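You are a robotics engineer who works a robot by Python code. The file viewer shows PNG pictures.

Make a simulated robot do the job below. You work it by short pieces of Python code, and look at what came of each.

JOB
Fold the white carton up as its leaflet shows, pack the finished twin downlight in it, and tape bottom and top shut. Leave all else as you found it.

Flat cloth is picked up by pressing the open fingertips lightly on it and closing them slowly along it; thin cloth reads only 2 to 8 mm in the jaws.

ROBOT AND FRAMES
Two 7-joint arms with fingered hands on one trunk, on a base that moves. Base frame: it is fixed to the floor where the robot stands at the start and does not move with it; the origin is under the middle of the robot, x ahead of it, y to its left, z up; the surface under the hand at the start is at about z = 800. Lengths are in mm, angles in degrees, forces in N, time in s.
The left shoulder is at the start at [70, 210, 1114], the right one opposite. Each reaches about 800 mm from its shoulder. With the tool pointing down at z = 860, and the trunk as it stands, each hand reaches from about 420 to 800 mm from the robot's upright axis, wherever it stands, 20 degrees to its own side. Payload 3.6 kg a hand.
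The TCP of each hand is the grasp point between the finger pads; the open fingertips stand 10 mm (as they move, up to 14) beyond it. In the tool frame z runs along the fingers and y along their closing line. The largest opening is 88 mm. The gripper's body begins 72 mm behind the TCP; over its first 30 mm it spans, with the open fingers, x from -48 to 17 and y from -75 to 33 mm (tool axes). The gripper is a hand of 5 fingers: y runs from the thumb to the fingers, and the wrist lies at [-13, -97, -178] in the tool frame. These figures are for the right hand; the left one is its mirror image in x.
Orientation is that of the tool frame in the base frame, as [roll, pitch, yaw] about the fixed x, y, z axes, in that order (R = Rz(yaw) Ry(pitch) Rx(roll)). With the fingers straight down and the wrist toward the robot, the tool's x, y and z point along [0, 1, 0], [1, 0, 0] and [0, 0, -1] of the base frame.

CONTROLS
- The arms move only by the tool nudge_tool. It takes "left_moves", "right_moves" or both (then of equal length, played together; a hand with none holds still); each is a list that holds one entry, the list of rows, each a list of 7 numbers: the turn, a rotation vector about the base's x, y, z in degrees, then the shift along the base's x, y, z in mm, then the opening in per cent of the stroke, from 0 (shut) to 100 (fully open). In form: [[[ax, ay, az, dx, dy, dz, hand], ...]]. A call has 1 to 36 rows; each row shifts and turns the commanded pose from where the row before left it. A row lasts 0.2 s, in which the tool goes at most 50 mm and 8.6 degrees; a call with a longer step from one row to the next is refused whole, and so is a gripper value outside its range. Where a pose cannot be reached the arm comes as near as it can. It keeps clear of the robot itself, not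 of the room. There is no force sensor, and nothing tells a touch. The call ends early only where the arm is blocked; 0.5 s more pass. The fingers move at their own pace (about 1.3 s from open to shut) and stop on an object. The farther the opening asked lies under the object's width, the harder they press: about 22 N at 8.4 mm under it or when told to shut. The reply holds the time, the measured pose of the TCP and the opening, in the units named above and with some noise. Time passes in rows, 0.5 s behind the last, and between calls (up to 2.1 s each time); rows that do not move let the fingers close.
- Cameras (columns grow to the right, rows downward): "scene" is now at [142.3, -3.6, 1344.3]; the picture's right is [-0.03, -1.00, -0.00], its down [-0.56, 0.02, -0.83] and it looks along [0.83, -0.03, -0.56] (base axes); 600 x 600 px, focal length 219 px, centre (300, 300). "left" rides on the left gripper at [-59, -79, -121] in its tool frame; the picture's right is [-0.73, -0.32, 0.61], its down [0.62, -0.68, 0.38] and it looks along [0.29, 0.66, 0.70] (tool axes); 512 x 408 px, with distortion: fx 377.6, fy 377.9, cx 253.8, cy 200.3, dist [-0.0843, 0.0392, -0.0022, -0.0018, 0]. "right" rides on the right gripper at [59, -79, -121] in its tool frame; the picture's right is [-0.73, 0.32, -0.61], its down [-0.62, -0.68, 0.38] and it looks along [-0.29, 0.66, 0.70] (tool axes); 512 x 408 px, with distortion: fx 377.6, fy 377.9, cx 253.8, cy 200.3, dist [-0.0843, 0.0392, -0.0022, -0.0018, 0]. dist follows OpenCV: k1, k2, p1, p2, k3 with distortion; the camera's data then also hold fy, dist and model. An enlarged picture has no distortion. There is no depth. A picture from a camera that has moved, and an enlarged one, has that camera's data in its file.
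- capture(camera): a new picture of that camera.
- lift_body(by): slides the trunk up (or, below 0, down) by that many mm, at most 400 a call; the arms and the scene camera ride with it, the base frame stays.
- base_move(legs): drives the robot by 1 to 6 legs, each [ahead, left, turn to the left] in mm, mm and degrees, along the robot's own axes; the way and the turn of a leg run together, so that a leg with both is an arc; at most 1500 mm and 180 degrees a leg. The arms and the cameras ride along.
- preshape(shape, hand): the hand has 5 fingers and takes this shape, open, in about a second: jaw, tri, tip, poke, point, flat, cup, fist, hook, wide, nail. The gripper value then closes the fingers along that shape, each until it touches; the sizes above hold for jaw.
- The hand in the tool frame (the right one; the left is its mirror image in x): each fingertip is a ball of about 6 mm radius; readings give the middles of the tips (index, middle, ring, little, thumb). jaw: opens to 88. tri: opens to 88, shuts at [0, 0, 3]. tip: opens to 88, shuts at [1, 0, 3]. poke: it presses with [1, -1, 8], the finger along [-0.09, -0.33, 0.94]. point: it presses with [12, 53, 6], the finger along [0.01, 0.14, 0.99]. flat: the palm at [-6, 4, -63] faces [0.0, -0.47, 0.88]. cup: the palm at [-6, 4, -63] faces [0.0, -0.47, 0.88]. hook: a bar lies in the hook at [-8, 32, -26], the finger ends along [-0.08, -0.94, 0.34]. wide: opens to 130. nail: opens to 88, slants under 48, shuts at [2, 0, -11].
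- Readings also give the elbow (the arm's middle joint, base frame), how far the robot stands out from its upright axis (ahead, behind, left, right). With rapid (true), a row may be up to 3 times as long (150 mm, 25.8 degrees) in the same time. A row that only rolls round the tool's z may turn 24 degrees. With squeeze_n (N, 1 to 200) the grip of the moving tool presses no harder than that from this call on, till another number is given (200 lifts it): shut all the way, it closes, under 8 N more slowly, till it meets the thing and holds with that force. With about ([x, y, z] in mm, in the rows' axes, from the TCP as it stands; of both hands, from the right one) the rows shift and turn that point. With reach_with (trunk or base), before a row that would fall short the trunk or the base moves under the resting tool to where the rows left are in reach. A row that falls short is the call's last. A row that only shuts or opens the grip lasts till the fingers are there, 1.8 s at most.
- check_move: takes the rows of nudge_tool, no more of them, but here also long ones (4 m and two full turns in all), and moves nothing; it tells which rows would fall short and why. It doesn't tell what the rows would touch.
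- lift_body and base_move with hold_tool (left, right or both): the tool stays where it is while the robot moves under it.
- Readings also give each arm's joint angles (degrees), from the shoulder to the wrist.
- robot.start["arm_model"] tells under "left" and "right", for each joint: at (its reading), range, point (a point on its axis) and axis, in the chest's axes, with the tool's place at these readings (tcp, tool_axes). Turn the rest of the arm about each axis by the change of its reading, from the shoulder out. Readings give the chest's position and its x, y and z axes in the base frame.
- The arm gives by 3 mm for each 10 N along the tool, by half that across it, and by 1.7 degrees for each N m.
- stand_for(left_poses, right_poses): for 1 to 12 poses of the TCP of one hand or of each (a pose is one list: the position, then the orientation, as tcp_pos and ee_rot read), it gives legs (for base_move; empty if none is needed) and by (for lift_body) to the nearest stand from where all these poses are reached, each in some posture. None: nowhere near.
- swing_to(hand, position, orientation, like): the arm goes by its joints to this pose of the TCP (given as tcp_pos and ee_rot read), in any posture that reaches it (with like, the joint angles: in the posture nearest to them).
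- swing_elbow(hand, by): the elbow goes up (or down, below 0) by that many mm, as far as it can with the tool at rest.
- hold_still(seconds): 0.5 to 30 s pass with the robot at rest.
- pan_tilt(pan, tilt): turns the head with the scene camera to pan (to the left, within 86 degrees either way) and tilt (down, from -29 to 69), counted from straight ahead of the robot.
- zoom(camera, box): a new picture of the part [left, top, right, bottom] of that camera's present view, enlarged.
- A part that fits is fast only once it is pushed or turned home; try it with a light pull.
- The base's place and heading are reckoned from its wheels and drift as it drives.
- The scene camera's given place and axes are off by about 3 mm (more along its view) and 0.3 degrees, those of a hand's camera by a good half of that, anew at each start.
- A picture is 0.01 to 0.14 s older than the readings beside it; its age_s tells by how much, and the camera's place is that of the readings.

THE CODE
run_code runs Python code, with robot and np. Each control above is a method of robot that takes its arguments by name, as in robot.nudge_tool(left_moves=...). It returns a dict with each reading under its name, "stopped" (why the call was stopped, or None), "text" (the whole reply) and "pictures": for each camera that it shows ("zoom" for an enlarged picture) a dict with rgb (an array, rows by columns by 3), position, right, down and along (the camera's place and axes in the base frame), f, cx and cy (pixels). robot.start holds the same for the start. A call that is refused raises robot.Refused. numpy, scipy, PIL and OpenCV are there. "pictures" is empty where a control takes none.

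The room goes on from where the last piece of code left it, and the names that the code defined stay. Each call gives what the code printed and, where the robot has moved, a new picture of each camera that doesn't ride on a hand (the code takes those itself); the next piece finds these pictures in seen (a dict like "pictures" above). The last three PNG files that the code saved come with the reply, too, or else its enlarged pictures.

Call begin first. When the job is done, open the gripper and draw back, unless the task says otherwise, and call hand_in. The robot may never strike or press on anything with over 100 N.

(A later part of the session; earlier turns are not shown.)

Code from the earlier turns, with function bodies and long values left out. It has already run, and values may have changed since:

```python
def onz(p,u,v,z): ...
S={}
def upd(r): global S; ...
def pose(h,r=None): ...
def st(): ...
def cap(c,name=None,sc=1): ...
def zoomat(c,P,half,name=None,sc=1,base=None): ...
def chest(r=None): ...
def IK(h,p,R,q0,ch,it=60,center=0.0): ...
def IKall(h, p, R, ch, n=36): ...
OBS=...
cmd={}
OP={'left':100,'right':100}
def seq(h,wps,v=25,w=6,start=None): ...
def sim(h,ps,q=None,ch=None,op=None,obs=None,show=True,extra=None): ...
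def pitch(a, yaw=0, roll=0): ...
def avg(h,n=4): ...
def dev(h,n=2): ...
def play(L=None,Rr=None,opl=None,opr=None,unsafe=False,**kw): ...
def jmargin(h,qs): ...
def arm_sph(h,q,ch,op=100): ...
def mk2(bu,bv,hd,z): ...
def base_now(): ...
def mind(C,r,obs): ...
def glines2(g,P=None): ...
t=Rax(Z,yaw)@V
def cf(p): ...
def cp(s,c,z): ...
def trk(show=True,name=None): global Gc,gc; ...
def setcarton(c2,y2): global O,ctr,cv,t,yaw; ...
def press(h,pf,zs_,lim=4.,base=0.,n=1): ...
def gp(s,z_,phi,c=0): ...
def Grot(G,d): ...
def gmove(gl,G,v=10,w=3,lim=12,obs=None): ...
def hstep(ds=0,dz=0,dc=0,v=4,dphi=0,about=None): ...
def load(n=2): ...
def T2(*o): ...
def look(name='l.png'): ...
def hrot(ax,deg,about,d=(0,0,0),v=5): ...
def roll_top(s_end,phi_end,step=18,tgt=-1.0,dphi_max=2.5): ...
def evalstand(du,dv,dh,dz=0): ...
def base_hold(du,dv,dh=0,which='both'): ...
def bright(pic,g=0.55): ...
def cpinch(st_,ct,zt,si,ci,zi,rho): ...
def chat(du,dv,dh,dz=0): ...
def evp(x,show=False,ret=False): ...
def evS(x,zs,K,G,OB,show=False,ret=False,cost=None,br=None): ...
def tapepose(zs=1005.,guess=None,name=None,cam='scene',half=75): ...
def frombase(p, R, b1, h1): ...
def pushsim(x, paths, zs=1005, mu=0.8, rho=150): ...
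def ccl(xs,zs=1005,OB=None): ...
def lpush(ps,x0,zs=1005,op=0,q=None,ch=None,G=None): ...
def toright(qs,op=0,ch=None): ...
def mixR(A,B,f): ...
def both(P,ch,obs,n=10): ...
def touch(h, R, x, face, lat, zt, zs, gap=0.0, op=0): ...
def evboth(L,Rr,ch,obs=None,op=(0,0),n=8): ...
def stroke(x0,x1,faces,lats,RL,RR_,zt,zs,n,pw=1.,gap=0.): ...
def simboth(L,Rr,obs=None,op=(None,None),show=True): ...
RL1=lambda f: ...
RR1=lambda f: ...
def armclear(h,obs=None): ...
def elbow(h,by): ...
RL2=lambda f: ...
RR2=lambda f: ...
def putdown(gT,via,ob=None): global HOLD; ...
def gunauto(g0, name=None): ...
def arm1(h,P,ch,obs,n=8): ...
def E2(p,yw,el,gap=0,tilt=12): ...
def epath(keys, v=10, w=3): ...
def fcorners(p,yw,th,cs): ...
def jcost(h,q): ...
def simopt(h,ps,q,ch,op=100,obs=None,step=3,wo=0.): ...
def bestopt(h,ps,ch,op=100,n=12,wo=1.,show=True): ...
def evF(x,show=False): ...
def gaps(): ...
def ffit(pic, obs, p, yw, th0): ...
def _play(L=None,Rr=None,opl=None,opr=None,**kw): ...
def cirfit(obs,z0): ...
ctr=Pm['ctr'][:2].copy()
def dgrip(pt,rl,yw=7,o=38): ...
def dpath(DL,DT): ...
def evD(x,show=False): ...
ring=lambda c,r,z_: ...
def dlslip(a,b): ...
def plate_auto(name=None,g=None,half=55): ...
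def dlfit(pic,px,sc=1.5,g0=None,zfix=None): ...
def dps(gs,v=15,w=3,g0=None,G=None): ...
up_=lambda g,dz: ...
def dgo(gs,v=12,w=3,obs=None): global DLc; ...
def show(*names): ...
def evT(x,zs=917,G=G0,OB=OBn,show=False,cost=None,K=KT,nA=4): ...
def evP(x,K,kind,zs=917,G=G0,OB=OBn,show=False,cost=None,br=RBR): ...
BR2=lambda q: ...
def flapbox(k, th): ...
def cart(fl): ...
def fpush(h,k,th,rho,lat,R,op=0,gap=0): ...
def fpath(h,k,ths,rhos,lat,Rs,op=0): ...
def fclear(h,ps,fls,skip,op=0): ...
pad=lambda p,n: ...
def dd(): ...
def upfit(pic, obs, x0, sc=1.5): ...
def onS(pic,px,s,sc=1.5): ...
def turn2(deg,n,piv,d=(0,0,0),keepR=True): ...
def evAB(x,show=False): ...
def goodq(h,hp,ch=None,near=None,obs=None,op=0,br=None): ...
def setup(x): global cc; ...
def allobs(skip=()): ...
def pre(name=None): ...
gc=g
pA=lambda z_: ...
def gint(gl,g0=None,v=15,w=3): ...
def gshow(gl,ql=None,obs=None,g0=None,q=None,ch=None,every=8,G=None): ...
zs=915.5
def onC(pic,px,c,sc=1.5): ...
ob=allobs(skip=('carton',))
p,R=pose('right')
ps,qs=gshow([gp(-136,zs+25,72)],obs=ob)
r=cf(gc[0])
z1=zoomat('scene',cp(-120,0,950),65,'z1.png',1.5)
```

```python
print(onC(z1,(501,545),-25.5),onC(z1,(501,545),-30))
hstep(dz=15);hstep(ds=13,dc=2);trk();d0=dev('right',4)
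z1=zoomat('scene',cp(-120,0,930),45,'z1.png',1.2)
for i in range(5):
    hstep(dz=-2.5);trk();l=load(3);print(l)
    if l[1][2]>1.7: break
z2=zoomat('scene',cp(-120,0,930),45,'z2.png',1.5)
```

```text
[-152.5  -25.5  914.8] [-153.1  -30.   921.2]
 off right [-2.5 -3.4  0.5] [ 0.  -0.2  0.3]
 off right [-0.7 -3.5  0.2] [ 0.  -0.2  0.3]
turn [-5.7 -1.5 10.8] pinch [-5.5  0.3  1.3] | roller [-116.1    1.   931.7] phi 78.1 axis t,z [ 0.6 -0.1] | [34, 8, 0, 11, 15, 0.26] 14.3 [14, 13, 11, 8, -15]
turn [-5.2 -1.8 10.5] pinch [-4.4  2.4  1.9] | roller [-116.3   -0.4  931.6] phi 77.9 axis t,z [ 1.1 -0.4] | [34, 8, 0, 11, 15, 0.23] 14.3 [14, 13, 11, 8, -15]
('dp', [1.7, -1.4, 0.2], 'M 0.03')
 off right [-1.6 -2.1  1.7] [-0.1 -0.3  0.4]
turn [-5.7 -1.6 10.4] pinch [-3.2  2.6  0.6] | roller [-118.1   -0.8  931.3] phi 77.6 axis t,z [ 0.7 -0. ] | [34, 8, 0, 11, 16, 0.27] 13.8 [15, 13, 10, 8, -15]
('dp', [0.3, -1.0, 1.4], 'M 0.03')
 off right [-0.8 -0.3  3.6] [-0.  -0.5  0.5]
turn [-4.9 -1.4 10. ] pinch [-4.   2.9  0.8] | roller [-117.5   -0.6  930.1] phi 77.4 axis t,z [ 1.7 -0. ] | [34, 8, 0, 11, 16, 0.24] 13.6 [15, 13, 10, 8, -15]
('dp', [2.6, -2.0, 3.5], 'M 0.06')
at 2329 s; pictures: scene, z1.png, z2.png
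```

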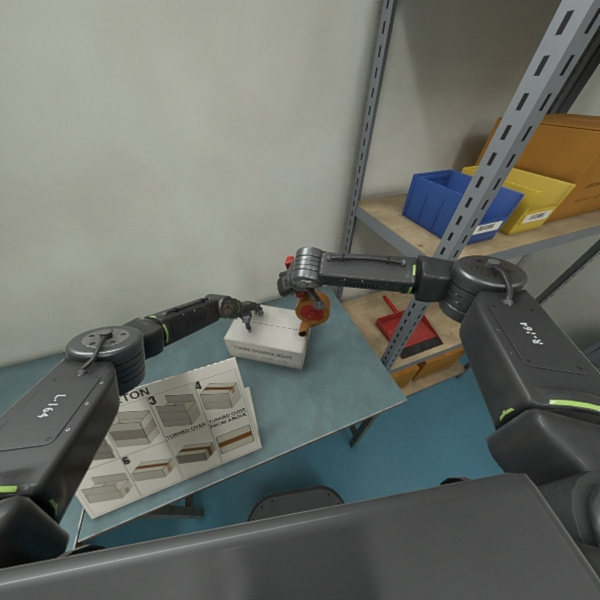

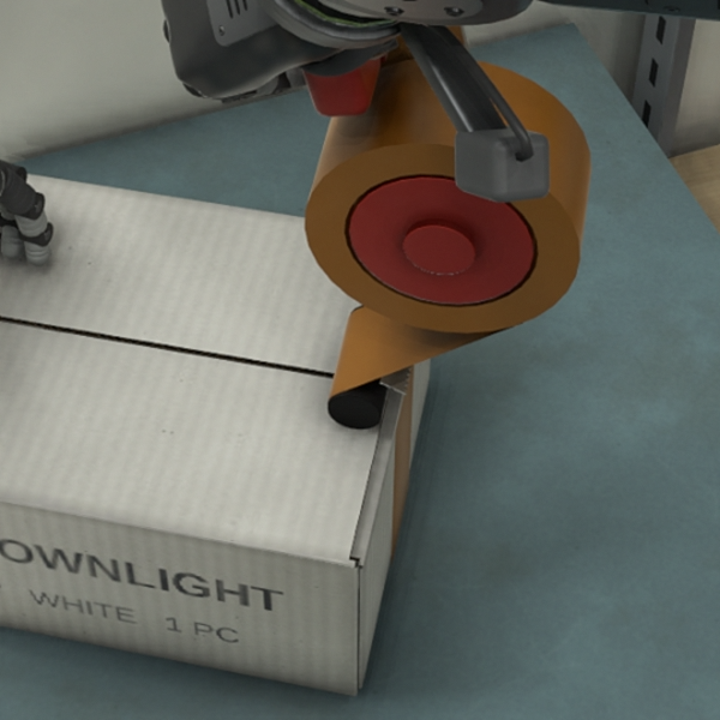

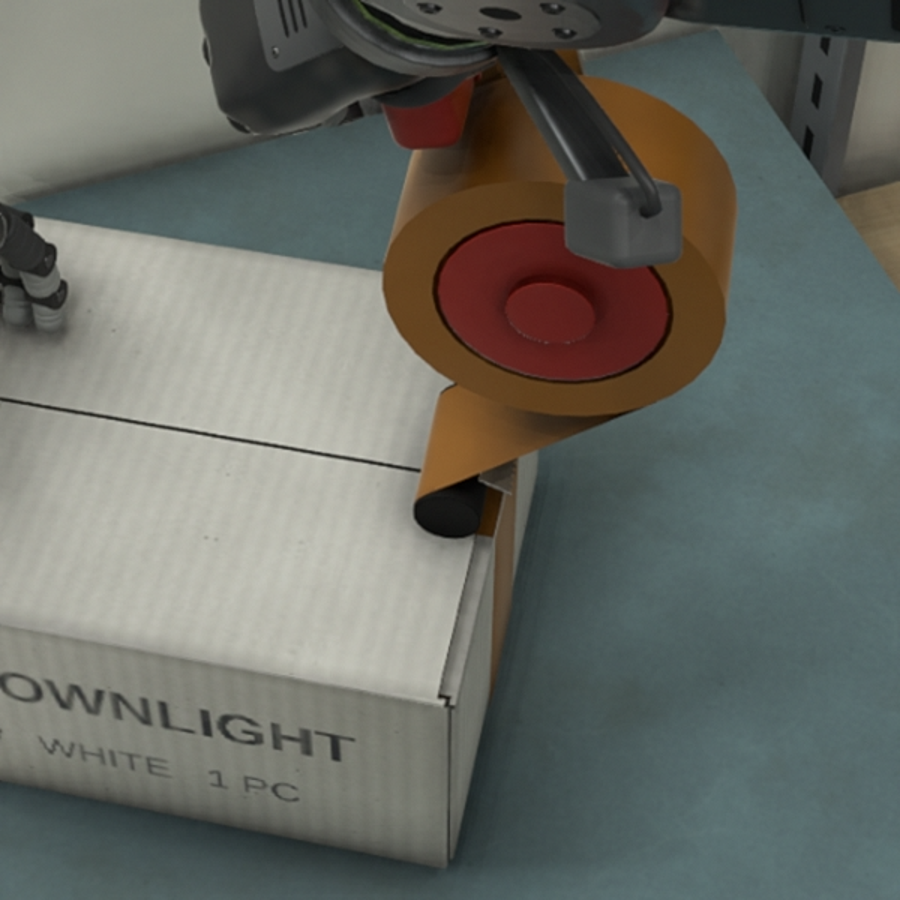

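```python
def rollto(s1,step=15,tgt=2.4):
    while True:
        r=cf(gc[0])
        if r[0]>s1-3: break
        l=load(3);f=l[1][2];dz=float(np.clip((f-tgt)*0.5,-1,1))
        hstep(ds=min(step,s1-r[0]),dz=dz,dc=float(np.clip(-r[1]*0.4,-1.5,1.5)),v=5);trk();print(l,toright([S['left_joint angles']],OP['left']))
rollto(-55)
z2=zoomat('scene',cp(-80,0,930),55,'z2.png',1.5);print(load(3),np.round(S['right_joint angles']).tolist())
```

```text
off right [-2.  -2.7  1.3] [-0.3 -0.1  0.3]
turn [-5.2 -1.8  6.8] pinch [-2.6  1.9  2.2] | roller [-115.1    0.4  929.9] phi 73.7 axis t,z [ 1.  -0.3] | [34, 8, 0, 11, 15, 0.22] 12.6 [13, 13, 11, 8, -16]
('dp', [1.4, -1.7, 3.1], 'M 0.01') (97, 'cam', 'k1', 0)
 off right [-1.4 -2.3  1.2] [-0.4 -0.1  0.4]
turn [-5.5 -1.5  5.3] pinch [-3.2  2.1  2.1] | roller [-104.9    2.2  929.5] phi 72.1 axis t,z [0.9 0.2] | [34, 8, 0, 11, 15, 0.21] 12.5 [13, 13, 12, 10, -15]
('dp', [0.7, -1.6, 1.6], 'M -0.20') (86, 'cam', 'pp1', 0)
 off right [-1.5 -2.3  1.8] [-0.5  0.   0.3]
turn [-6.1 -1.1  3.9] pinch [-3.9  2.1  1.8] | roller [-94.9   2.6 929.6] phi 70.7 axis t,z [0.5 0.8] | [34, 8, 0, 11, 15, 0.2] 12.5 [13, 13, 11, 10, -16]
('dp', [0.7, -1.1, 1.3], 'M -0.27') (76, 'cam', 'pp1', 0)
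 off right [-2.2 -2.6  0.2] [-0.7  0.   0.2]
turn [-5.5 -1.2  2.9] pinch [-3.2  2.7  1.2] | roller [-84.5   0.1 929.1] phi 69.5 axis t,z [0.9 0.6] | [34, 8, 0, 11, 15, 0.22] 12.6 [13, 13, 12, 10, -16]
('dp', [0.5, -1.2, 1.8], 'M -0.34') (68, 'cam', 'pp1', 0)
turn [-6.8 -1.5  2.5] pinch [-2.6  3.6 -0.1] | roller [-70.   -1.7 930.6] phi 69.1 axis t,z [-0.2  0.7] | [34, 8, 0, 11, 15, 0.23] 12.8 [13, 13, 12, 10, -16]
('dp', [0.2, -1.6, 0.2], 'M -0.42') (59, 'wrist', 'k1', 0)
 off right [-1.9 -1.7  1.5] [-0.7  0.3  0.2]
turn [-7.6 -1.7  2.3] pinch [-1.4  5.2 -0.6] | roller [-57.9  -1.4 932.2] phi 68.7 axis t,z [-1.2  0.9] | [33, 8, 0, 11, 16, 0.35] 13.1 [13, 13, 12, 11, -16]
('dp', [1.5, -1.7, 1.5], 'M -0.41') (47, 'wrist', 'k1', 0)
('dp', [1.1, -2.0, 1.5], 'M -0.39') [84.0, 12.0, -92.0, 78.0, 53.0, -62.0, -23.0]
at 2347 s; pictures: scene, z2.png
```

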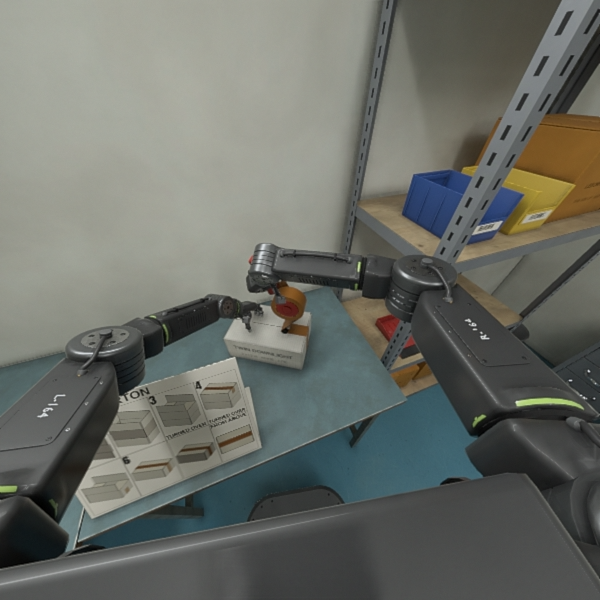

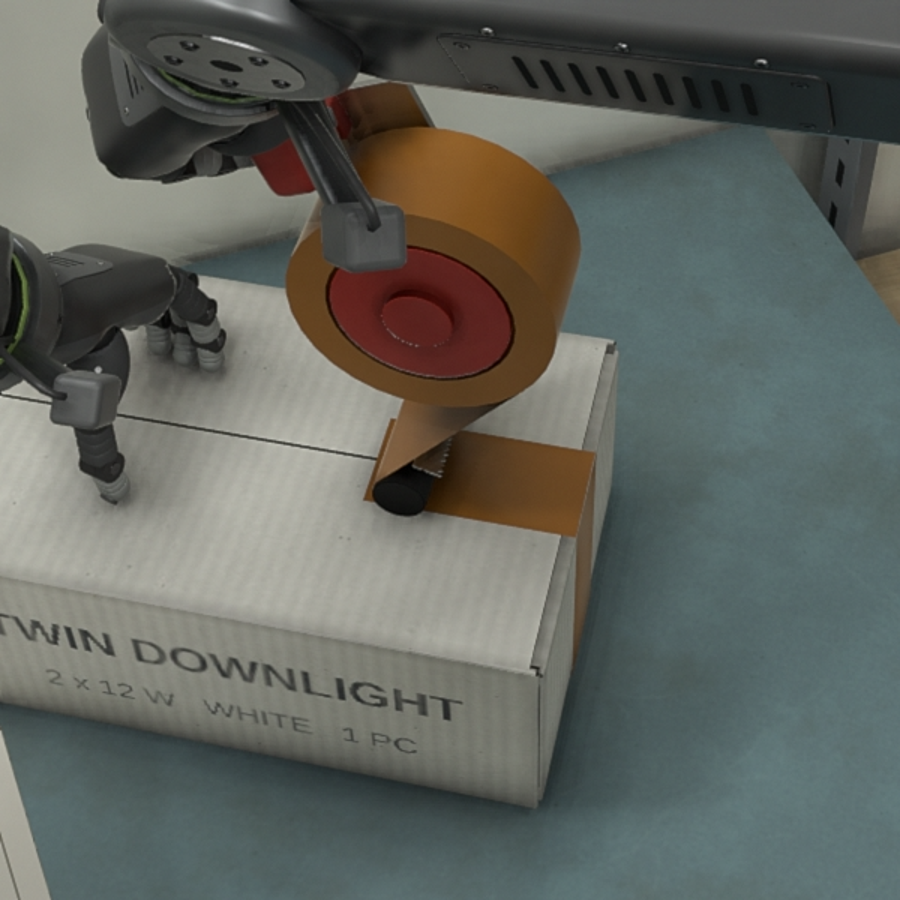

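```python
pL=cmd['left'][0]
play(seq('left',[(pL+[0,0,10],None)],2.5));play(seq('left',[(pL+[0,0,25]+8*t,None)],5))
z1=zoomat('scene',cp(-20,0,930),65,'z1.png',1.3);print(load(3))
Lp=seq('left',[(pL+[0,0,70]+70*t,None),(np.array([640,90,1120.]),pitch(12,-45))],20,4);qs,_,_=sim('left',Lp,op=75,obs=allobs());print(jmargin('left',qs),toright(qs,75))
play(Lp);print(armclear('left'));st()
z2=zoomat('scene',cp(-20,0,930),65,'z2.png',1.5)
```

```text
('dp', [2.7, -0.1, 0.3], 'M -0.41')
left 15 rows; unreachable [] 0 | clear {'carton': (28, 'm', 0)} | q [83, 55, -91, 71, 109, -37, -28]
(37, 4) (44, 'cam', 'k1', 0)
{}
left T [ 639.2   90.8 1120.2] y [0.69, -0.69, 0.22] z [0.15, -0.15, -0.98] open 64.3 jaw q [82, 55, -89, 72, 108, -37, -27] elb [ 281.8  304.9 1311.6]
right T [ 552.1 -192.1 1111.1] y [0.39, 0.83, -0.4] z [0.49, -0.55, -0.68] open 12.6 jaw q [84, 13, -92, 79, 53, -62, -23] elb [ 242.4 -395.2 1303. ]
base T [-68.  -70.7] -11.9 chest z 1336.8 t 2356.5
at 2356 s; pictures: scene, z1.png, z2.png
```

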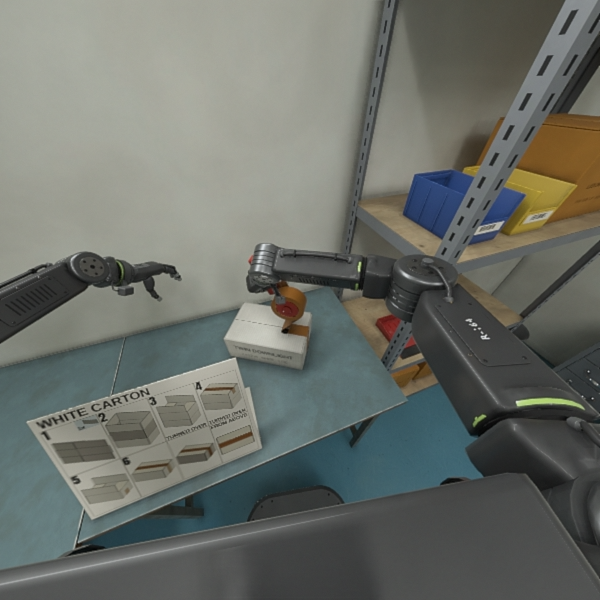

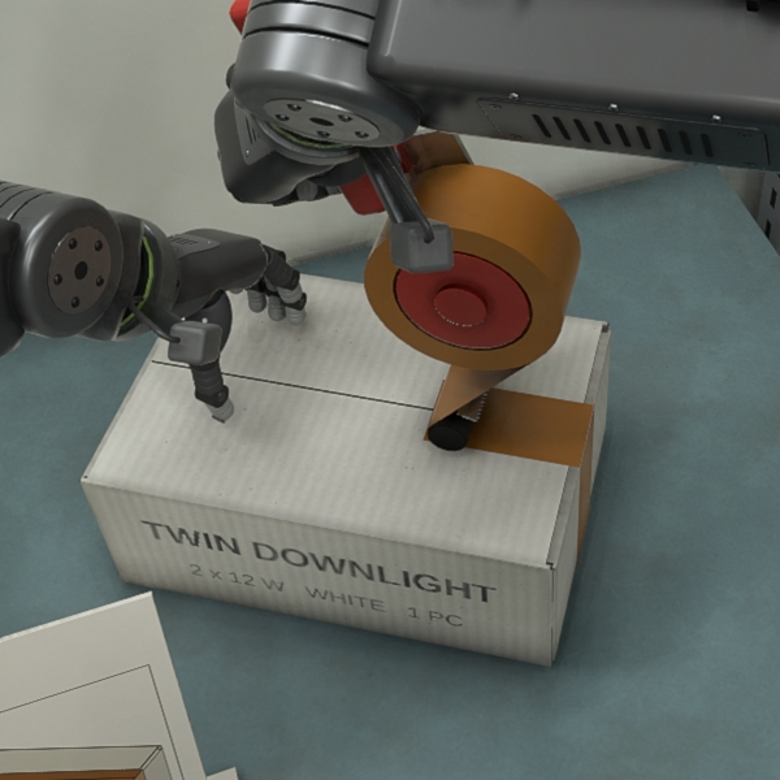

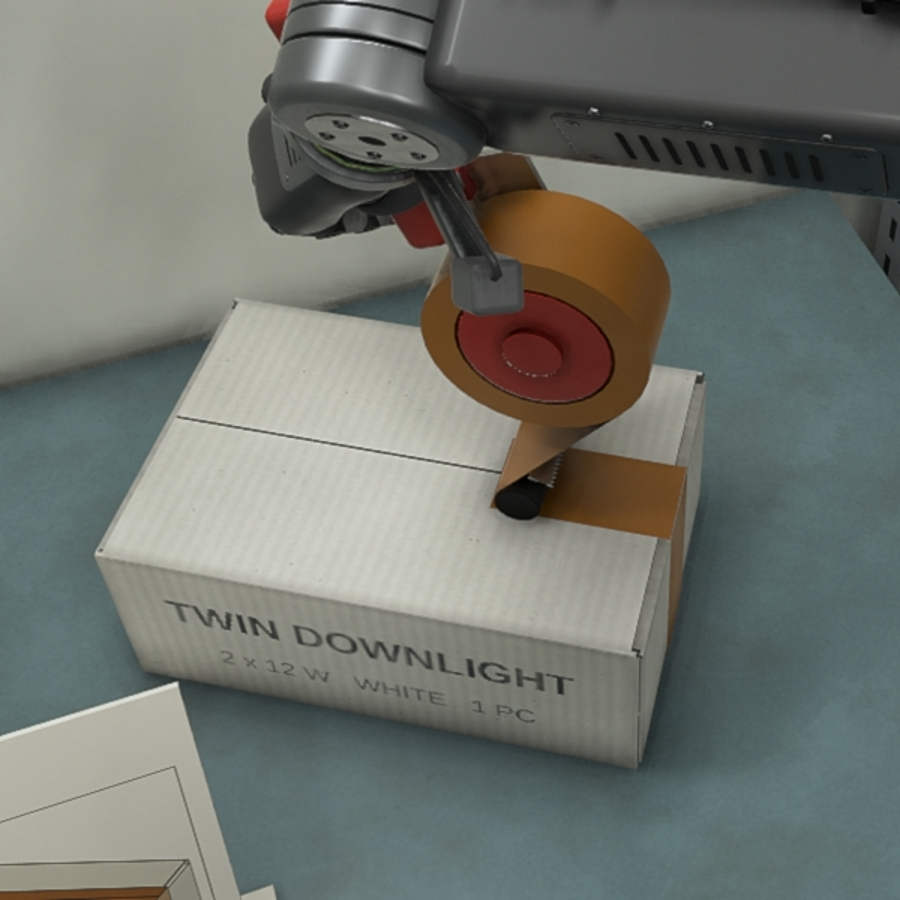

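```python
ob=allobs(skip=('carton',))
GL=[gp(40,zs+15,70),gp(135,zs+15,69),gp(158,zs+10,67),gp(166,zs-20,67),gp(164,zs-54,67)]
b=base_now();print(b)
for stand in((12,17,-4,1340),(20,30,-6,1340),(30,20,-8,1340),(10,40,-8,1360)):
    chs=[mk2(*(np.array([-68,-70.7,-11.9,1336.8])*(1-f)+np.array(stand)*f)) for f in np.linspace(0,1,8)];q=np.array(S['right_joint angles']);m=999
    for ch in chs:
        q,e,a=IK('right',*cmd['right'],q,ch);C,r,n=arm_sph('right',q,ch,20);m=min(m,mind(C[22:],r[22:],OBS)[0])
    print(stand,np.round(q).tolist(),round(m));gshow(GL,obs=ob,q=q,ch=chs[-1],every=5)
```

```text
(array([-68. , -70.7]), np.float64(-11.9))
(12, 17, -4, 1340) [83.0, 47.0, -94.0, 113.0, 47.0, -65.0, -15.0] 102
right 22 rows; unreachable [] 0 | clear {'table': (50, 'held', 21)} | q [77, 0, -95, 54, 51, -56, -24]
 jm (16, 6) [[83, 45, -94, 111, 48, -65, -15], [83, 33, -93, 100, 49, -65, -15], [83, 20, -92, 85, 51, -64, -17], [83, 4, -92, 62, 54, -62, -25], [78, 0, -94, 55, 51, -57, -24]]
(20, 30, -6, 1340) [83.0, 47.0, -94.0, 113.0, 47.0, -64.0, -16.0] 108
right 22 rows; unreachable [] 0 | clear {'table': (50, 'held', 21)} | q [77, 0, -95, 57, 50, -56, -24]
 jm (17, 6) [[83, 45, -94, 112, 48, -64, -16], [83, 33, -93, 101, 49, -64, -16], [83, 20, -92, 86, 51, -64, -18], [83, 4, -92, 64, 54, -62, -25], [78, 1, -95, 58, 51, -57, -24]]
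(30, 20, -8, 1340) [83.0, 44.0, -94.0, 114.0, 47.0, -65.0, -14.0] 100
right 22 rows; unreachable [] 0 | clear {'table': (50, 'held', 21)} | q [77, -3, -95, 56, 50, -56, -24]
 jm (15, 6) [[83, 41, -94, 112, 47, -66, -15], [83, 30, -93, 101, 49, -65, -15], [83, 17, -92, 86, 50, -65, -17], [83, 0, -92, 63, 54, -63, -24], [78, -3, -95, 57, 51, -57, -24]]
(10, 40, -8, 1360) [81.0, 44.0, -94.0, 108.0, 46.0, -60.0, -18.0] 123
right 22 rows; unreachable [] 0 | clear {'table': (50, 'held', 21)} | q [75, -5, -95, 47, 52, -51, -30]
 jm (18, 2) [[82, 42, -94, 106, 47, -61, -18], [81, 30, -94, 95, 49, -60, -19], [82, 17, -93, 81, 51, -60, -21], [81, 0, -93, 57, 55, -58, -29], [76, -4, -95, 48, 52, -52, -30]]
at 2356 s; pictures: none, as the robot has not moved
```

```python
play(seq('left',[(np.array([590,90,1140.]),None)],20));print(armclear('left'))
hstep(ds=-12,dz=7);trk();print(load(2));pa=avg('right',3);ca=cmd['right']
base_hold(88,100.7,5.9,'right');print(S['text'][:200]);print(avg('right',3)[0]-pa[0],cmd['right'][0]-ca[0]);st();print(armclear('left'),armclear('right'))
upd(robot.pan_tilt(pan=-18,tilt=45))
trk();z2=zoomat('scene',cp(0,0,930),75,'z2.png',1.5)
```

```text
{}
turn [-8.5 -1.4  9.9] pinch [-3.4  2.7 -1. ] | roller [-41.   -0.6 932. ] phi 77.1 axis t,z [-2.   0.5] | [34, 8, 0, 11, 16, 0.26] 12.9 [14, 12, 10, 7, -15]
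('dp', [1.5, 0.1, 0.2], 'M -0.08')
None
left moved [ 60.5 169.5  -0.1]
right moved [-1.2  0.1  0.5]
left T [ 650.6  262.4 1140.4] y [0.76, -0.61, 0.22] z [0.17, -0.14, -0.98] open 64.3 jaw q [83, 64, -91, 89, 98, -34, -15] elb [ 287.1  476.7 1334.3]
right T [ 545.2 -203.8 1117.7] y [0.39, 0.84, -0.39] z [0.49, -0.55, -0.68] open 13.0 jaw q [81, 50, -92, 114, 47, -63, -18] elb [ 250.6 -422.  1317.9]
base T [ 9.9 30.7] -6.3 chest z 1351.1 t 2366.0
clock: 2366.0
left_tcp_pos: [595.8, 370.4, 1140.4]
left_ee_rot: [167.5, 0.2, 61.0]
left_opening: 64.3
left_shape: jaw
left_fingertips: [[-4.8, 38.8, 3.3], [9.0, 39.0, 4.0], [22.3, 39.3, -0.3], [35.8, 
[-0.7  0.5  0.7] [0. 0. 0.]
left T [ 650.9  262.7 1140.1] y [0.76, -0.61, 0.22] z [0.17, -0.14, -0.98] open 64.3 jaw q [83, 64, -91, 89, 98, -34, -15] elb [ 287.1  476.7 1334.3]
right T [ 545.7 -203.3 1117.9] y [0.39, 0.84, -0.38] z [0.49, -0.54, -0.68] open 13.3 jaw q [81, 50, -92, 114, 47, -63, -18] elb [ 250.6 -422.  1317.9]
base T [ 9.8 30.7] -6.3 chest z 1351.0 t 2367.5
{} {}
turn [-5.7 -1.3 11. ] pinch [-4.6  2.2  1.7] | roller [-36.2  -0.2 931. ] phi 78.5 axis t,z [0.8 0.1] | [34, 8, 0, 11, 16, 0.22] 13.3 [14, 13, 10, 7, -15]
at 2369 s; pictures: scene, z2.png
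```

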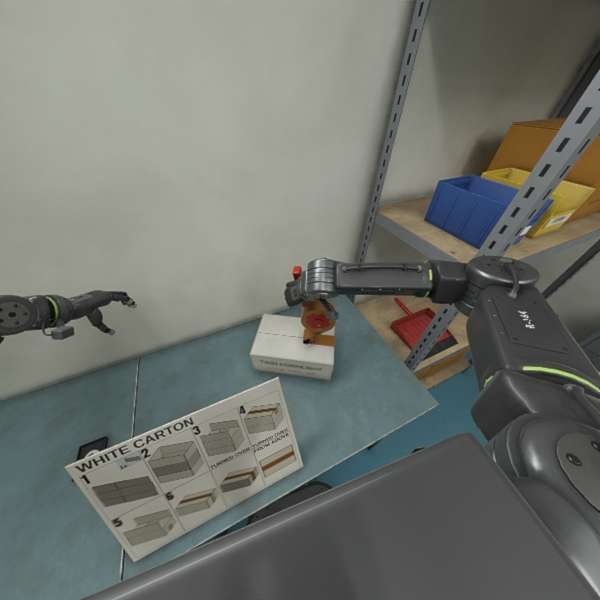

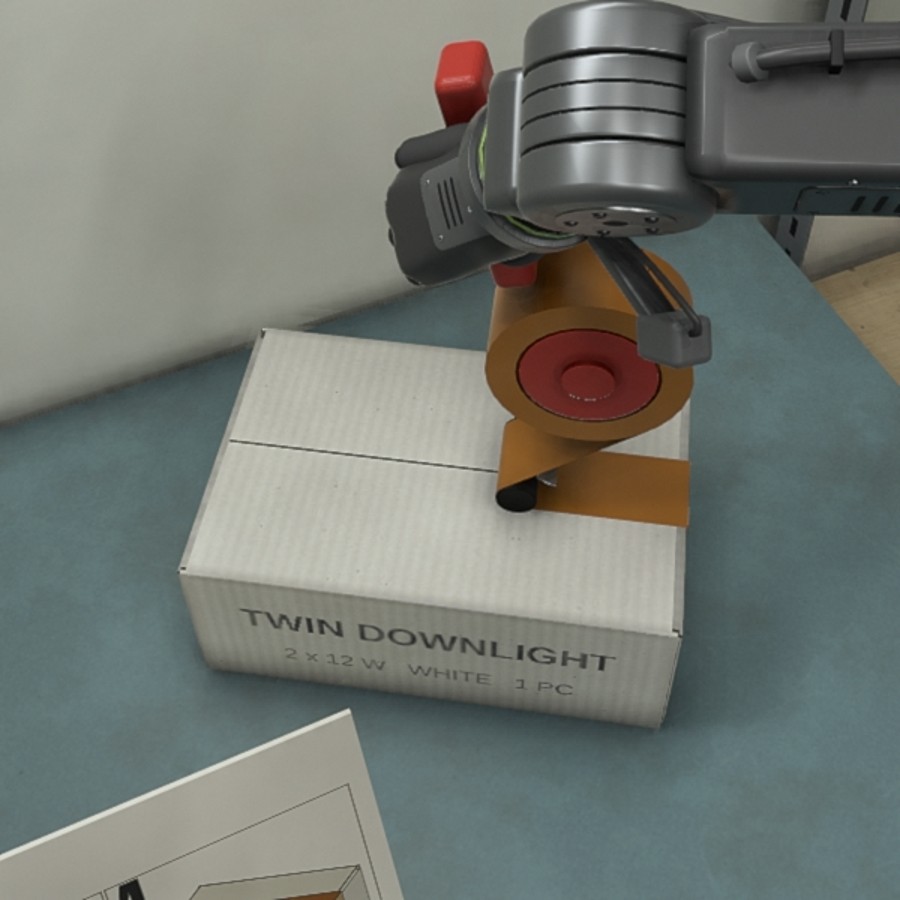

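```python
x=upfit(z2,[((141,-89,913),179,572),((-141,-89,913),683,637),((141,89,913),261,330),((136,0,915),230,440),((141,-89,802),216,671),((-141,-89,802),662,728)],[*ctr,-32]);setup(x);trk()
print(cf(onz(z2,516/1.5,497/1.5,928)))
hstep(ds=-10,dz=2);d0=dev('right',5);trk()
for i in range(5):
    hstep(dz=-2.);l=load(3);print(l)
    if l[1][2]>1.9: break
trk()
rollto(30);z2=zoomat('scene',cp(0,0,930),75,'z2.png',1.5)
```

```text
[ 564.5 -180.8  -32.2] [ 1. -1.  2. -1.  0.  4.  1.  3. -7. -5.  2. -0.]
turn [-5.7 -1.3 11. ] pinch [-4.8  2.   1.9] | roller [-34.3   1.3 930.7] phi 78.5 axis t,z [1.1 0. ] | [34, 8, 0, 11, 16, 0.23] 13.3 [14, 13, 10, 7, -15]
[-40.7 -23.3 928. ]
 off right [-0.2 -2.7 -0.8] [ 0.2 -0.2  0.4]
turn [-5.4 -2.1 11.2] pinch [-4.1  1.8  0.2] | roller [-45.   -2.4 931.9] phi 78.5 axis t,z [ 1.2 -0.9] | [34, 8, 0, 11, 15, 0.22] 13.9 [14, 14, 10, 8, -15]
 off right [-1.1 -2.6  0.4] [ 0.2 -0.2  0.4]
('dp', [-0.3, -0.8, 1.0], 'M 0.00')
 off right [-1.3 -2.4  2. ] [ 0.2 -0.2  0.4]
('dp', [1.1, -2.2, 1.8], 'M 0.01')
 off right [-0.3 -0.6  2.9] [ 0.1 -0.4  0.5]
('dp', [1.5, -0.9, 3.3], 'M 0.01')
turn [-5.7 -1.9 10.9] pinch [-2.2  3.2  0.3] | roller [-44.7  -1.5 931.5] phi 78.3 axis t,z [ 1.  -0.4] | [34, 8, 0, 11, 16, 0.27] 13.5 [15, 13, 10, 7, -16]
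turn [-6.1 -2.4  7.1] pinch [-2.3  4.6  0.8] | roller [-44.9  -1.8 931.8] phi 74.2 axis t,z [ 0.3 -0.6] | [34, 8, 0, 11, 16, 0.26] 13.3 [15, 12, 12, 9, -15]
('dp', [1.4, -0.8, 3.3], 'M 0.01') (388, 'pip1', 'k2', 0)
 off right [-0.5 -2.4  1.9] [-0.2 -0.1  0.4]
turn [-6.4 -1.7  6.3] pinch [-2.6  1.2  0.2] | roller [-30.2   1.9 931. ] phi 73.4 axis t,z [0.3 0.2] | [34, 8, 0, 11, 16, 0.23] 12.9 [14, 12, 12, 9, -14]
('dp', [0.6, -1.7, 2.1], 'M -0.18') (373, 'pip1', 'k2', 0)
 off right [-2.1 -2.   1.7] [-0.4  0.   0.3]
turn [-7.4 -1.8  5.6] pinch [-2.6  2.8  1.3] | roller [-19.9   1.3 932. ] phi 72.5 axis t,z [-0.7  0.4] | [34, 8, 0, 11, 16, 0.23] 13.0 [14, 12, 12, 10, -14]
('dp', [0.3, -0.4, 2.8], 'M -0.23') (359, 'pip1', 'k2', 0)
 off right [-2.  -3.   0.7] [-0.4  0.1  0.3]
turn [-7.6 -1.7  5.5] pinch [-1.9  3.9  0.5] | roller [ -6.9   1.1 932.1] phi 72.3 axis t,z [-0.9  0.6] | [34, 8, 0, 11, 16, 0.27] 13.0 [14, 12, 12, 10, -14]
('dp', [-0.3, -2.1, 2.4], 'M -0.25') (344, 'pip1', 'k2', 0)
 off right [-1.1 -2.3  1.6] [-0.4  0.1  0.3]
turn [-7.7 -1.7  5.3] pinch [-2.2  4.2 -1.4] | roller [  7.7  -0.6 932.5] phi 72.1 axis t,z [-1.   0.6] | [34, 8, 0, 11, 16, 0.34] 13.0 [14, 12, 12, 10, -14]
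('dp', [-1.0, -1.3, 1.4], 'M -0.41') (330, 'pip1', 'k2', 0)
 off right [-1.3 -1.8  2. ] [-0.4  0.1  0.3]
turn [-7.8 -1.9  5.4] pinch [-2.   2.8  0.5] | roller [ 24.8   0.4 932.3] phi 72.1 axis t,z [-1.1  0.5] | [34, 8, 0, 11, 16, 0.28] 13.0 [14, 12, 12, 10, -14]
('dp', [-0.2, -1.0, 2.3], 'M -0.41') (315, 'pip1', 'k2', 0)
 off right [-0.6 -2.6  1.7] [-0.4  0.1  0.3]
turn [-7.9 -1.7  5.3] pinch [-2.9  3.3  0.3] | roller [ 28.6   1.8 931.6] phi 72.0 axis t,z [-1.1  0.7] | [34, 8, 0, 11, 16, 0.28] 13.0 [14, 12, 12, 10, -14]
('dp', [0.3, -1.3, 2.6], 'M -0.41') (310, 'pip1', 'k2', 0)
at 2397 s; pictures: scene, z2.png
```

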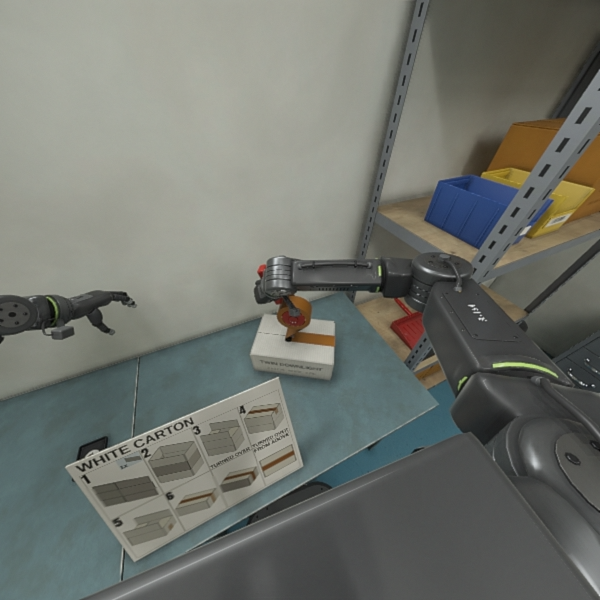

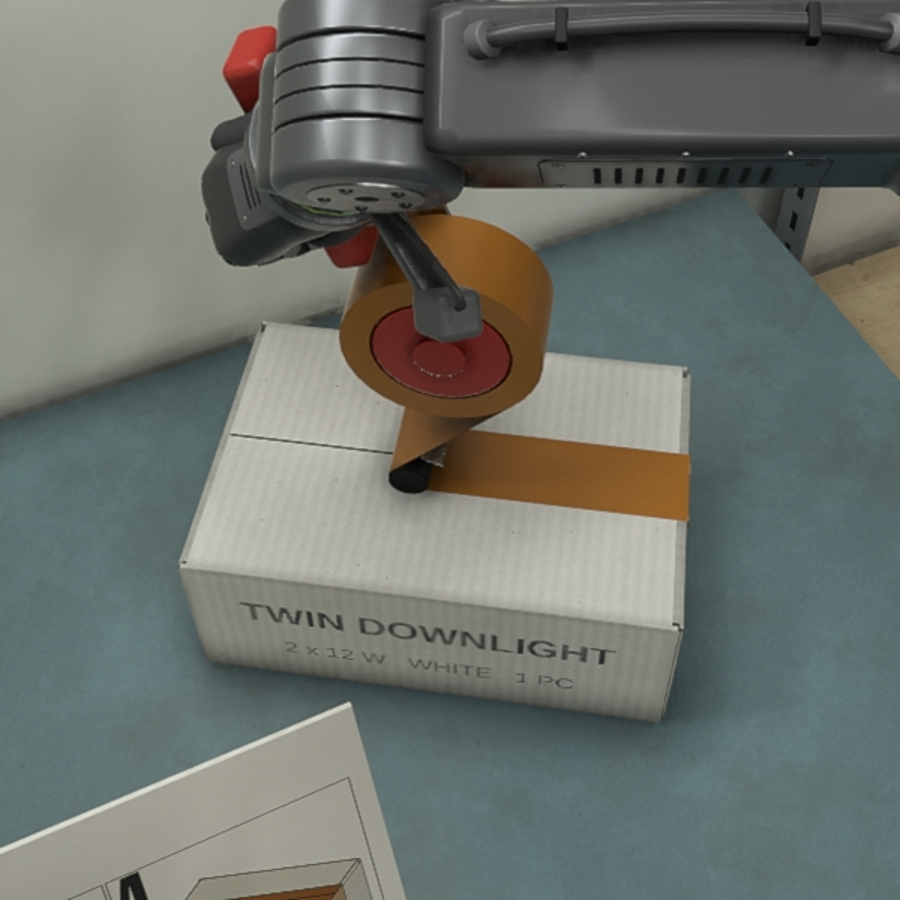

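```python
rollto(134);print(load(3),np.round(S['right_joint angles']).tolist());z2=zoomat('scene',cp(60,0,930),65,'z2.png',1.5)
```

```text
off right [-0.  -2.5  0.5] [-0.4  0.1  0.3]
turn [-7.8 -1.6  5.2] pinch [-1.6  4.5  0. ] | roller [ 43.4   1.3 932. ] phi 72.0 axis t,z [-1.1  0.7] | [34, 8, 0, 11, 16, 0.27] 13.0 [14, 12, 12, 10, -14]
('dp', [-0.1, -0.4, 2.3], 'M -0.41') (296, 'pip1', 'k2', 0)
 off right [-2.3 -1.8  0.5] [-0.4  0.1  0.3]
turn [-7.9 -1.6  5.4] pinch [-1.1  5.3  0.8] | roller [ 57.6  -0.5 932.2] phi 72.1 axis t,z [-1.2  0.8] | [34, 8, 0, 11, 16, 0.32] 13.7 [14, 14, 12, 9, -17]
('dp', [0.6, -0.2, 1.3], 'M -0.41') (283, 'pip1', 'k2', 0)
 off right [-1.8 -2.4  0.4] [-0.5  0.1  0.3]
turn [-8.  -1.8  4.7] pinch [-0.3  4.3  0.3] | roller [ 71.2  -0.6 932.1] phi 71.4 axis t,z [-1.3  0.6] | [34, 8, 0, 11, 16, 0.3] 13.7 [13, 14, 12, 9, -16]
('dp', [-0.1, -2.5, 1.1], 'M -0.41') (267, 'pip1', 'k2', 0)
 off right [-1.2 -0.6  2.2] [-0.4  0.   0.4]
turn [-7.  -2.   3.5] pinch [-3.7  5.5  0.3] | roller [ 82.1  -1.2 931.2] phi 70.2 axis t,z [-0.4  0.3] | [34, 8, 0, 11, 15, 0.28] 13.7 [13, 13, 12, 10, -16]
('dp', [-0.1, -1.4, 1.3], 'M -0.41') (253, 'i', 'k1', 0)
 off right [-0.7 -3.6  0.4] [-0.4  0.   0.3]
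turn [-7.2 -2.2  3.5] pinch [-2.8  4.  -1. ] | roller [ 96.5  -1.1 929.9] phi 70.3 axis t,z [-0.6  0.1] | [34, 8, 0, 11, 15, 0.22] 13.2 [13, 13, 12, 10, -16]
('dp', [1.3, -2.0, 2.9], 'M -0.38') (239, 'i', 'k1', 0)
 off right [-1.  -3.4  2.3] [-0.5  0.1  0.4]
turn [-7.9 -2.   4.2] pinch [-0.7  4.6 -2.3] | roller [113.3  -1.3 933. ] phi 70.8 axis t,z [-1.2  0.5] | [34, 8, 0, 11, 16, 0.26] 13.7 [13, 13, 12, 8, -16]
('dp', [-1.0, 0.1, 1.1], 'M -0.34') (224, 'i', 'k1', 0)
 off right [-2.5 -3.   1.1] [-0.4  0.   0.3]
turn [-7.9 -1.8  4.1] pinch [-0.1  3.6 -1.3] | roller [129.5  -0.8 932.3] phi 70.9 axis t,z [-1.3  0.7] | [34, 8, 0, 11, 16, 0.2] 13.7 [13, 13, 12, 8, -16]
('dp', [-0.9, -0.1, 2.9], 'M -0.38') (210, 'i', 'k1', 0)
 off right [-1.5 -3.1  1. ] [-0.4  0.1  0.3]
turn [-8.2 -1.8  3.8] pinch [-1.7  5.5 -0.8] | roller [130.8   1.3 931.4] phi 70.5 axis t,z [-1.5  0.8] | [34, 8, 0, 11, 16, 0.23] 13.7 [13, 13, 12, 8, -16]
('dp', [-1.4, -1.8, 1.8], 'M -0.40') (206, 'i', 'k1', 0)
 off right [-1.4 -2.9  1.5] [-0.4  0.   0.3]
turn [-8.2 -1.7  3.2] pinch [-0.2  6.1 -1.1] | roller [132.5   1.3 933.3] phi 70.0 axis t,z [-1.4  1. ] | [34, 8, 0, 11, 16, 0.3] 13.6 [13, 13, 12, 10, -16]
('dp', [-0.9, -0.9, 1.7], 'M -0.41') (202, 'i', 'k1', 0)
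('dp', [-0.8, -1.0, 2.2], 'M -0.38') [81.0, 12.0, -90.0, 76.0, 48.0, -64.0, -20.0]
at 2423 s; pictures: scene, z2.png
```

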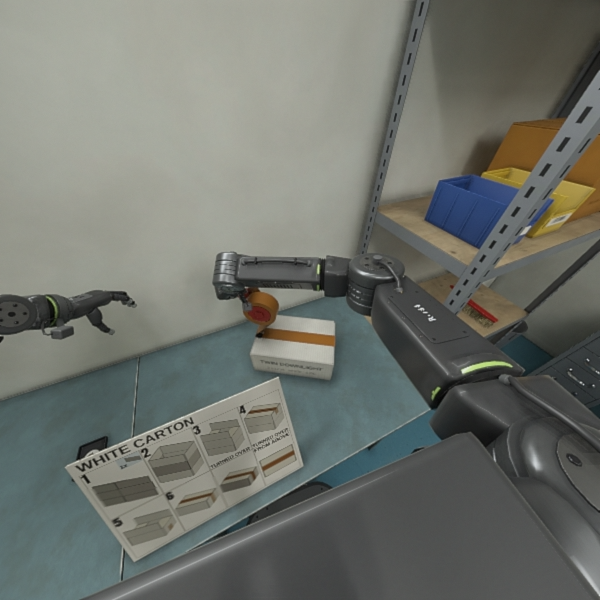

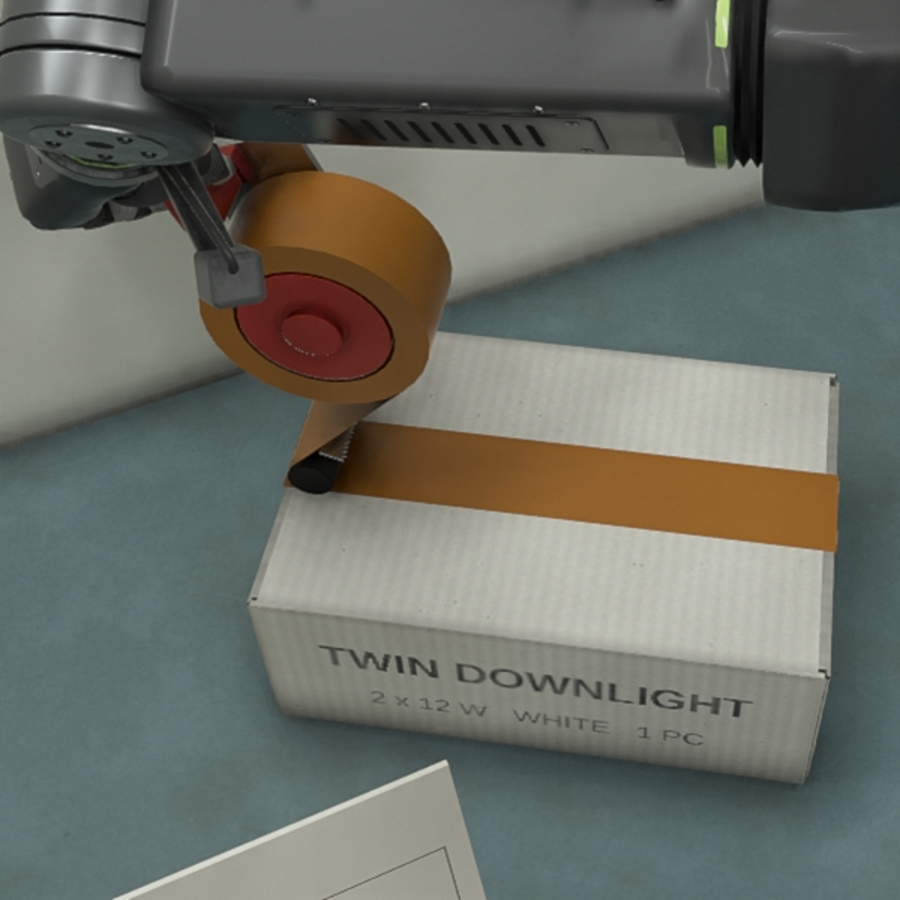

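```python
hstep(ds=7,v=3);trk();print(load(2))
hstep(ds=10,dz=3,v=4);trk();print(load(2))
ob=allobs(skip=('carton',))
ps,qs=gshow([gp(170,zs+14,68)],obs=ob);play(None,ps);trk();print(load(2))
hv=(np.array([600,210,1080.]),pitch(10,-75));Lp=seq('left',[hv],20,5);qs,_,_=sim('left',Lp,op=75);print(jmargin('left',qs),toright(qs,75))
z2=zoomat('scene',cp(100,0,930),65,'z2.png',1.5);cap('left','l.png',1.5);
```

```text
off right [-0.7 -3.1  1.5] [-0.4  0.   0.4]
turn [-7.4 -1.8  3. ] pinch [-2.1  5.5 -0.6] | roller [138.8   1.7 931.4] phi 69.7 axis t,z [-0.7  0.6] | [34, 8, 0, 11, 15, 0.24] 13.7 [13, 14, 12, 9, -16]
('dp', [-0.4, -0.2, 2.1], 'M -0.38')
 off right [-1.1 -2.6 -0.3] [ 0.1 -0.2  0.4]
turn [-19.3  -2.2  19.5] pinch [-2.6  2.2 -3.7] | roller [205.2   6.3 929.9] phi 87.0 axis t,z [-12.2   1.7] | [34, 8, 0, 11, 14, 0.28] 13.9 [17, 14, 7, 11, -12]
('dp', [-0.0, -0.6, 0.2], 'M -0.04')
right 8 rows; unreachable [] 0 | clear {} | q [84, -8, -90, 41, 65, -69, -55]
 jm (12, 6) [[82, 7, -90, 69, 52, -64, -25]]
turn [-6.  -2.1 10.5] pinch [-1.7  2.9  2. ] | roller [141.9   0.9 937.2] phi 59.0 axis t,z [11.7 -6.3] | [34, 8, 0, 11, 15, 0.17] 13.5 [14, 14, 11, 11, -15]
('dp', [1.1, -0.3, -0.2], 'M -0.00')
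left 7 rows; unreachable [] 0 | clear {} | q [74, 56, -86, 80, 125, -51, -64]
(30, 6) (16, 'm', 'k1', 0)
at 2430 s; pictures: scene, z2.png, l.png
```

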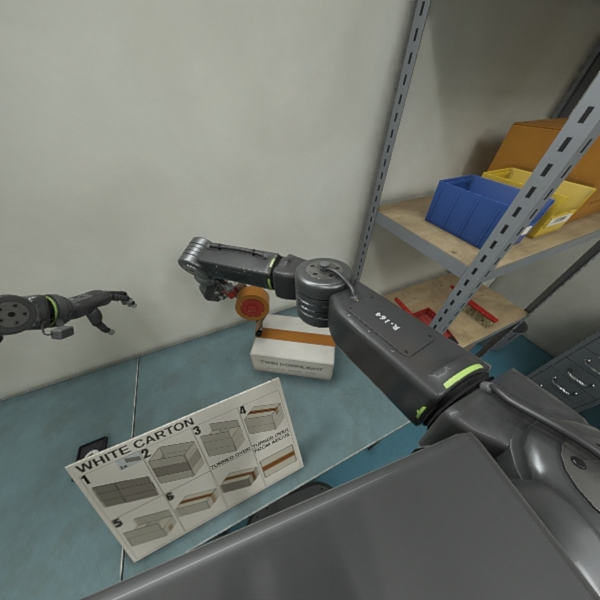

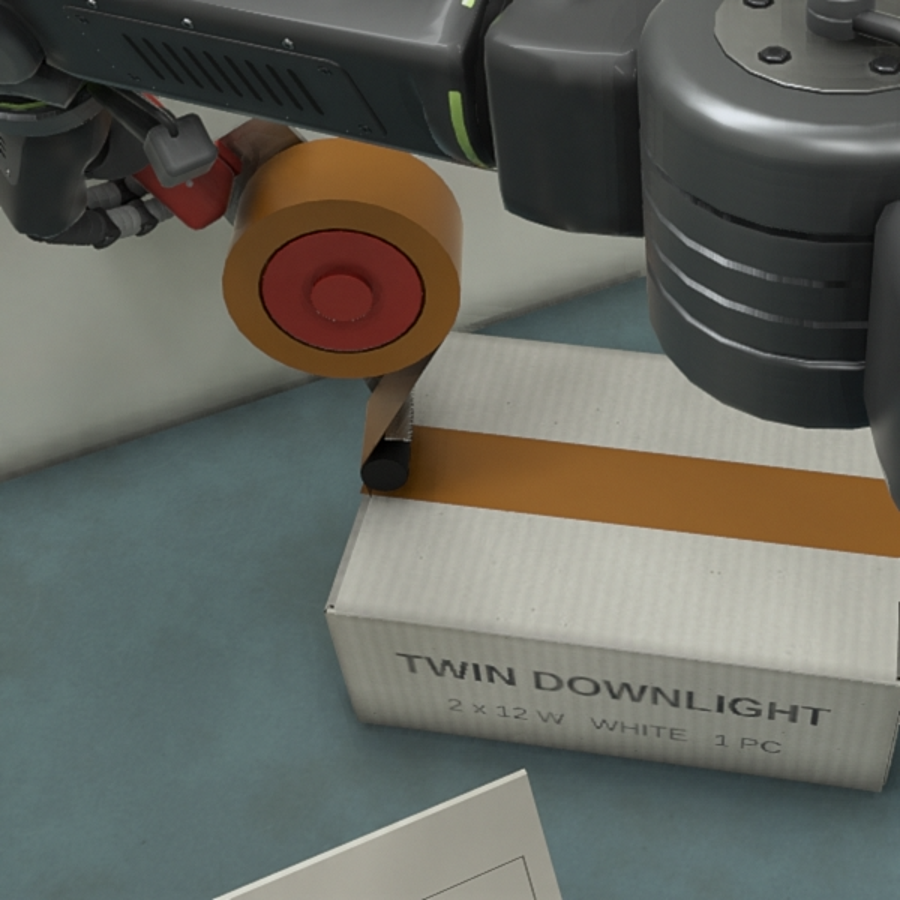

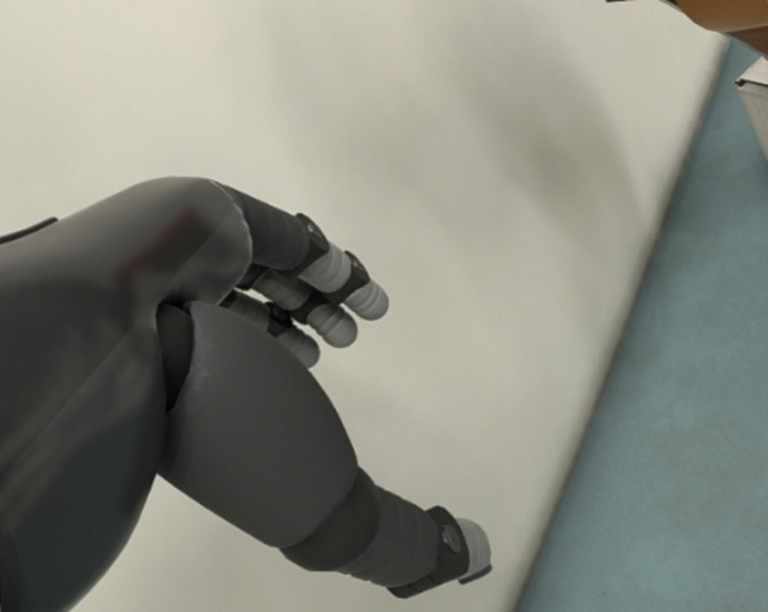

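```python
trk()
ps,qs=gshow([gp(150,zs+22,64),gp(174,zs+14,68)],obs=ob);print(toright([S['left_joint angles']],75));play(None,ps);upd(robot.hold_still(seconds=0.8));trk()
ps,qs=gshow([gp(176,zs-20,67)],obs=ob);play(None,ps);trk()
ps,qs=gshow([gp(174,zs-48,67)],obs=ob);play(None,ps);trk();d0=dev('right',4);st()
z2=zoomat('scene',cp(130,0,900),55,'z2.png',1.5);cap('left','l.png',1.5);
```

```text
turn [-6.  -2.2 10.5] pinch [-1.9  2.9  2.1] | roller [142.3   0.5 937.1] phi 59.0 axis t,z [11.8 -6.4] | [34, 8, 0, 11, 16, 0.19] 13.5 [14, 14, 11, 11, -15]
right 7 rows; unreachable [] 0 | clear {} | q [83, -5, -92, 52, 54, -67, -31]
 jm (11, 6) [[83, -7, -90, 45, 63, -69, -51]]
(157, 'i', 'k2', 0)
 off right [ 0.2 -2.5  1.2] [ 0.  -0.1  0.4]
turn [-6.2 -1.4 12.3] pinch [-4.2  2.  -0.2] | roller [177.    2.1 927.3] phi 69.9 axis t,z [0.6 0.8] | [34, 8, 0, 11, 16, 0.2] 13.5 [14, 13, 10, 11, -15]
right 3 rows; unreachable [] 0 | clear {} | q [81, -11, -97, 40, 58, -63, -35]
 jm (12, 2) [[84, -6, -96, 49, 58, -65, -31]]
turn [-8.7 -1.4 14.2] pinch [-4.6  3.7  2.6] | roller [179.1   4.8 894.7] phi 69.0 axis t,z [-1.8  1.2] | [34, 8, 0, 11, 16, 0.28] 13.8 [15, 13, 11, 11, -13]
right 2 rows; unreachable [] 0 | clear {'table': (56, 'held', 1)} | q [79, -13, -96, 36, 59, -62, -40]
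 jm (10, 2) [[80, -11, -96, 40, 59, -63, -37]]
 off right [-2.1 -2.6  0.2] [ 0.2 -0.2  0.1]
turn [-8.4 -1.6 14.6] pinch [-2.7  1.5  0.5] | roller [175.1  -3.7 867.6] phi 67.6 axis t,z [ 0.2 -0.3] | [34, 8, 0, 11, 16, 0.28] 13.8 [16, 13, 11, 11, -13]
left T [ 651.1  263.  1140.5] y [0.76, -0.61, 0.22] z [0.16, -0.14, -0.98] open 64.3 jaw q [88, 65, -93, 90, 99, -36, -13] elb [ 285.8  481.4 1322.3]
right T [ 675.3    3.7 1049. ] y [0.29, 0.75, -0.6] z [0.42, -0.66, -0.62] open 14.6 jaw q [80, -10, -96, 41, 59, -64, -38] elb [ 358.  -136.1 1278. ]
base T [ 9.8 30.7] -6.3 chest z 1331.4 t 2437.6
at 2438 s; pictures: scene, z2.png, l.png
```

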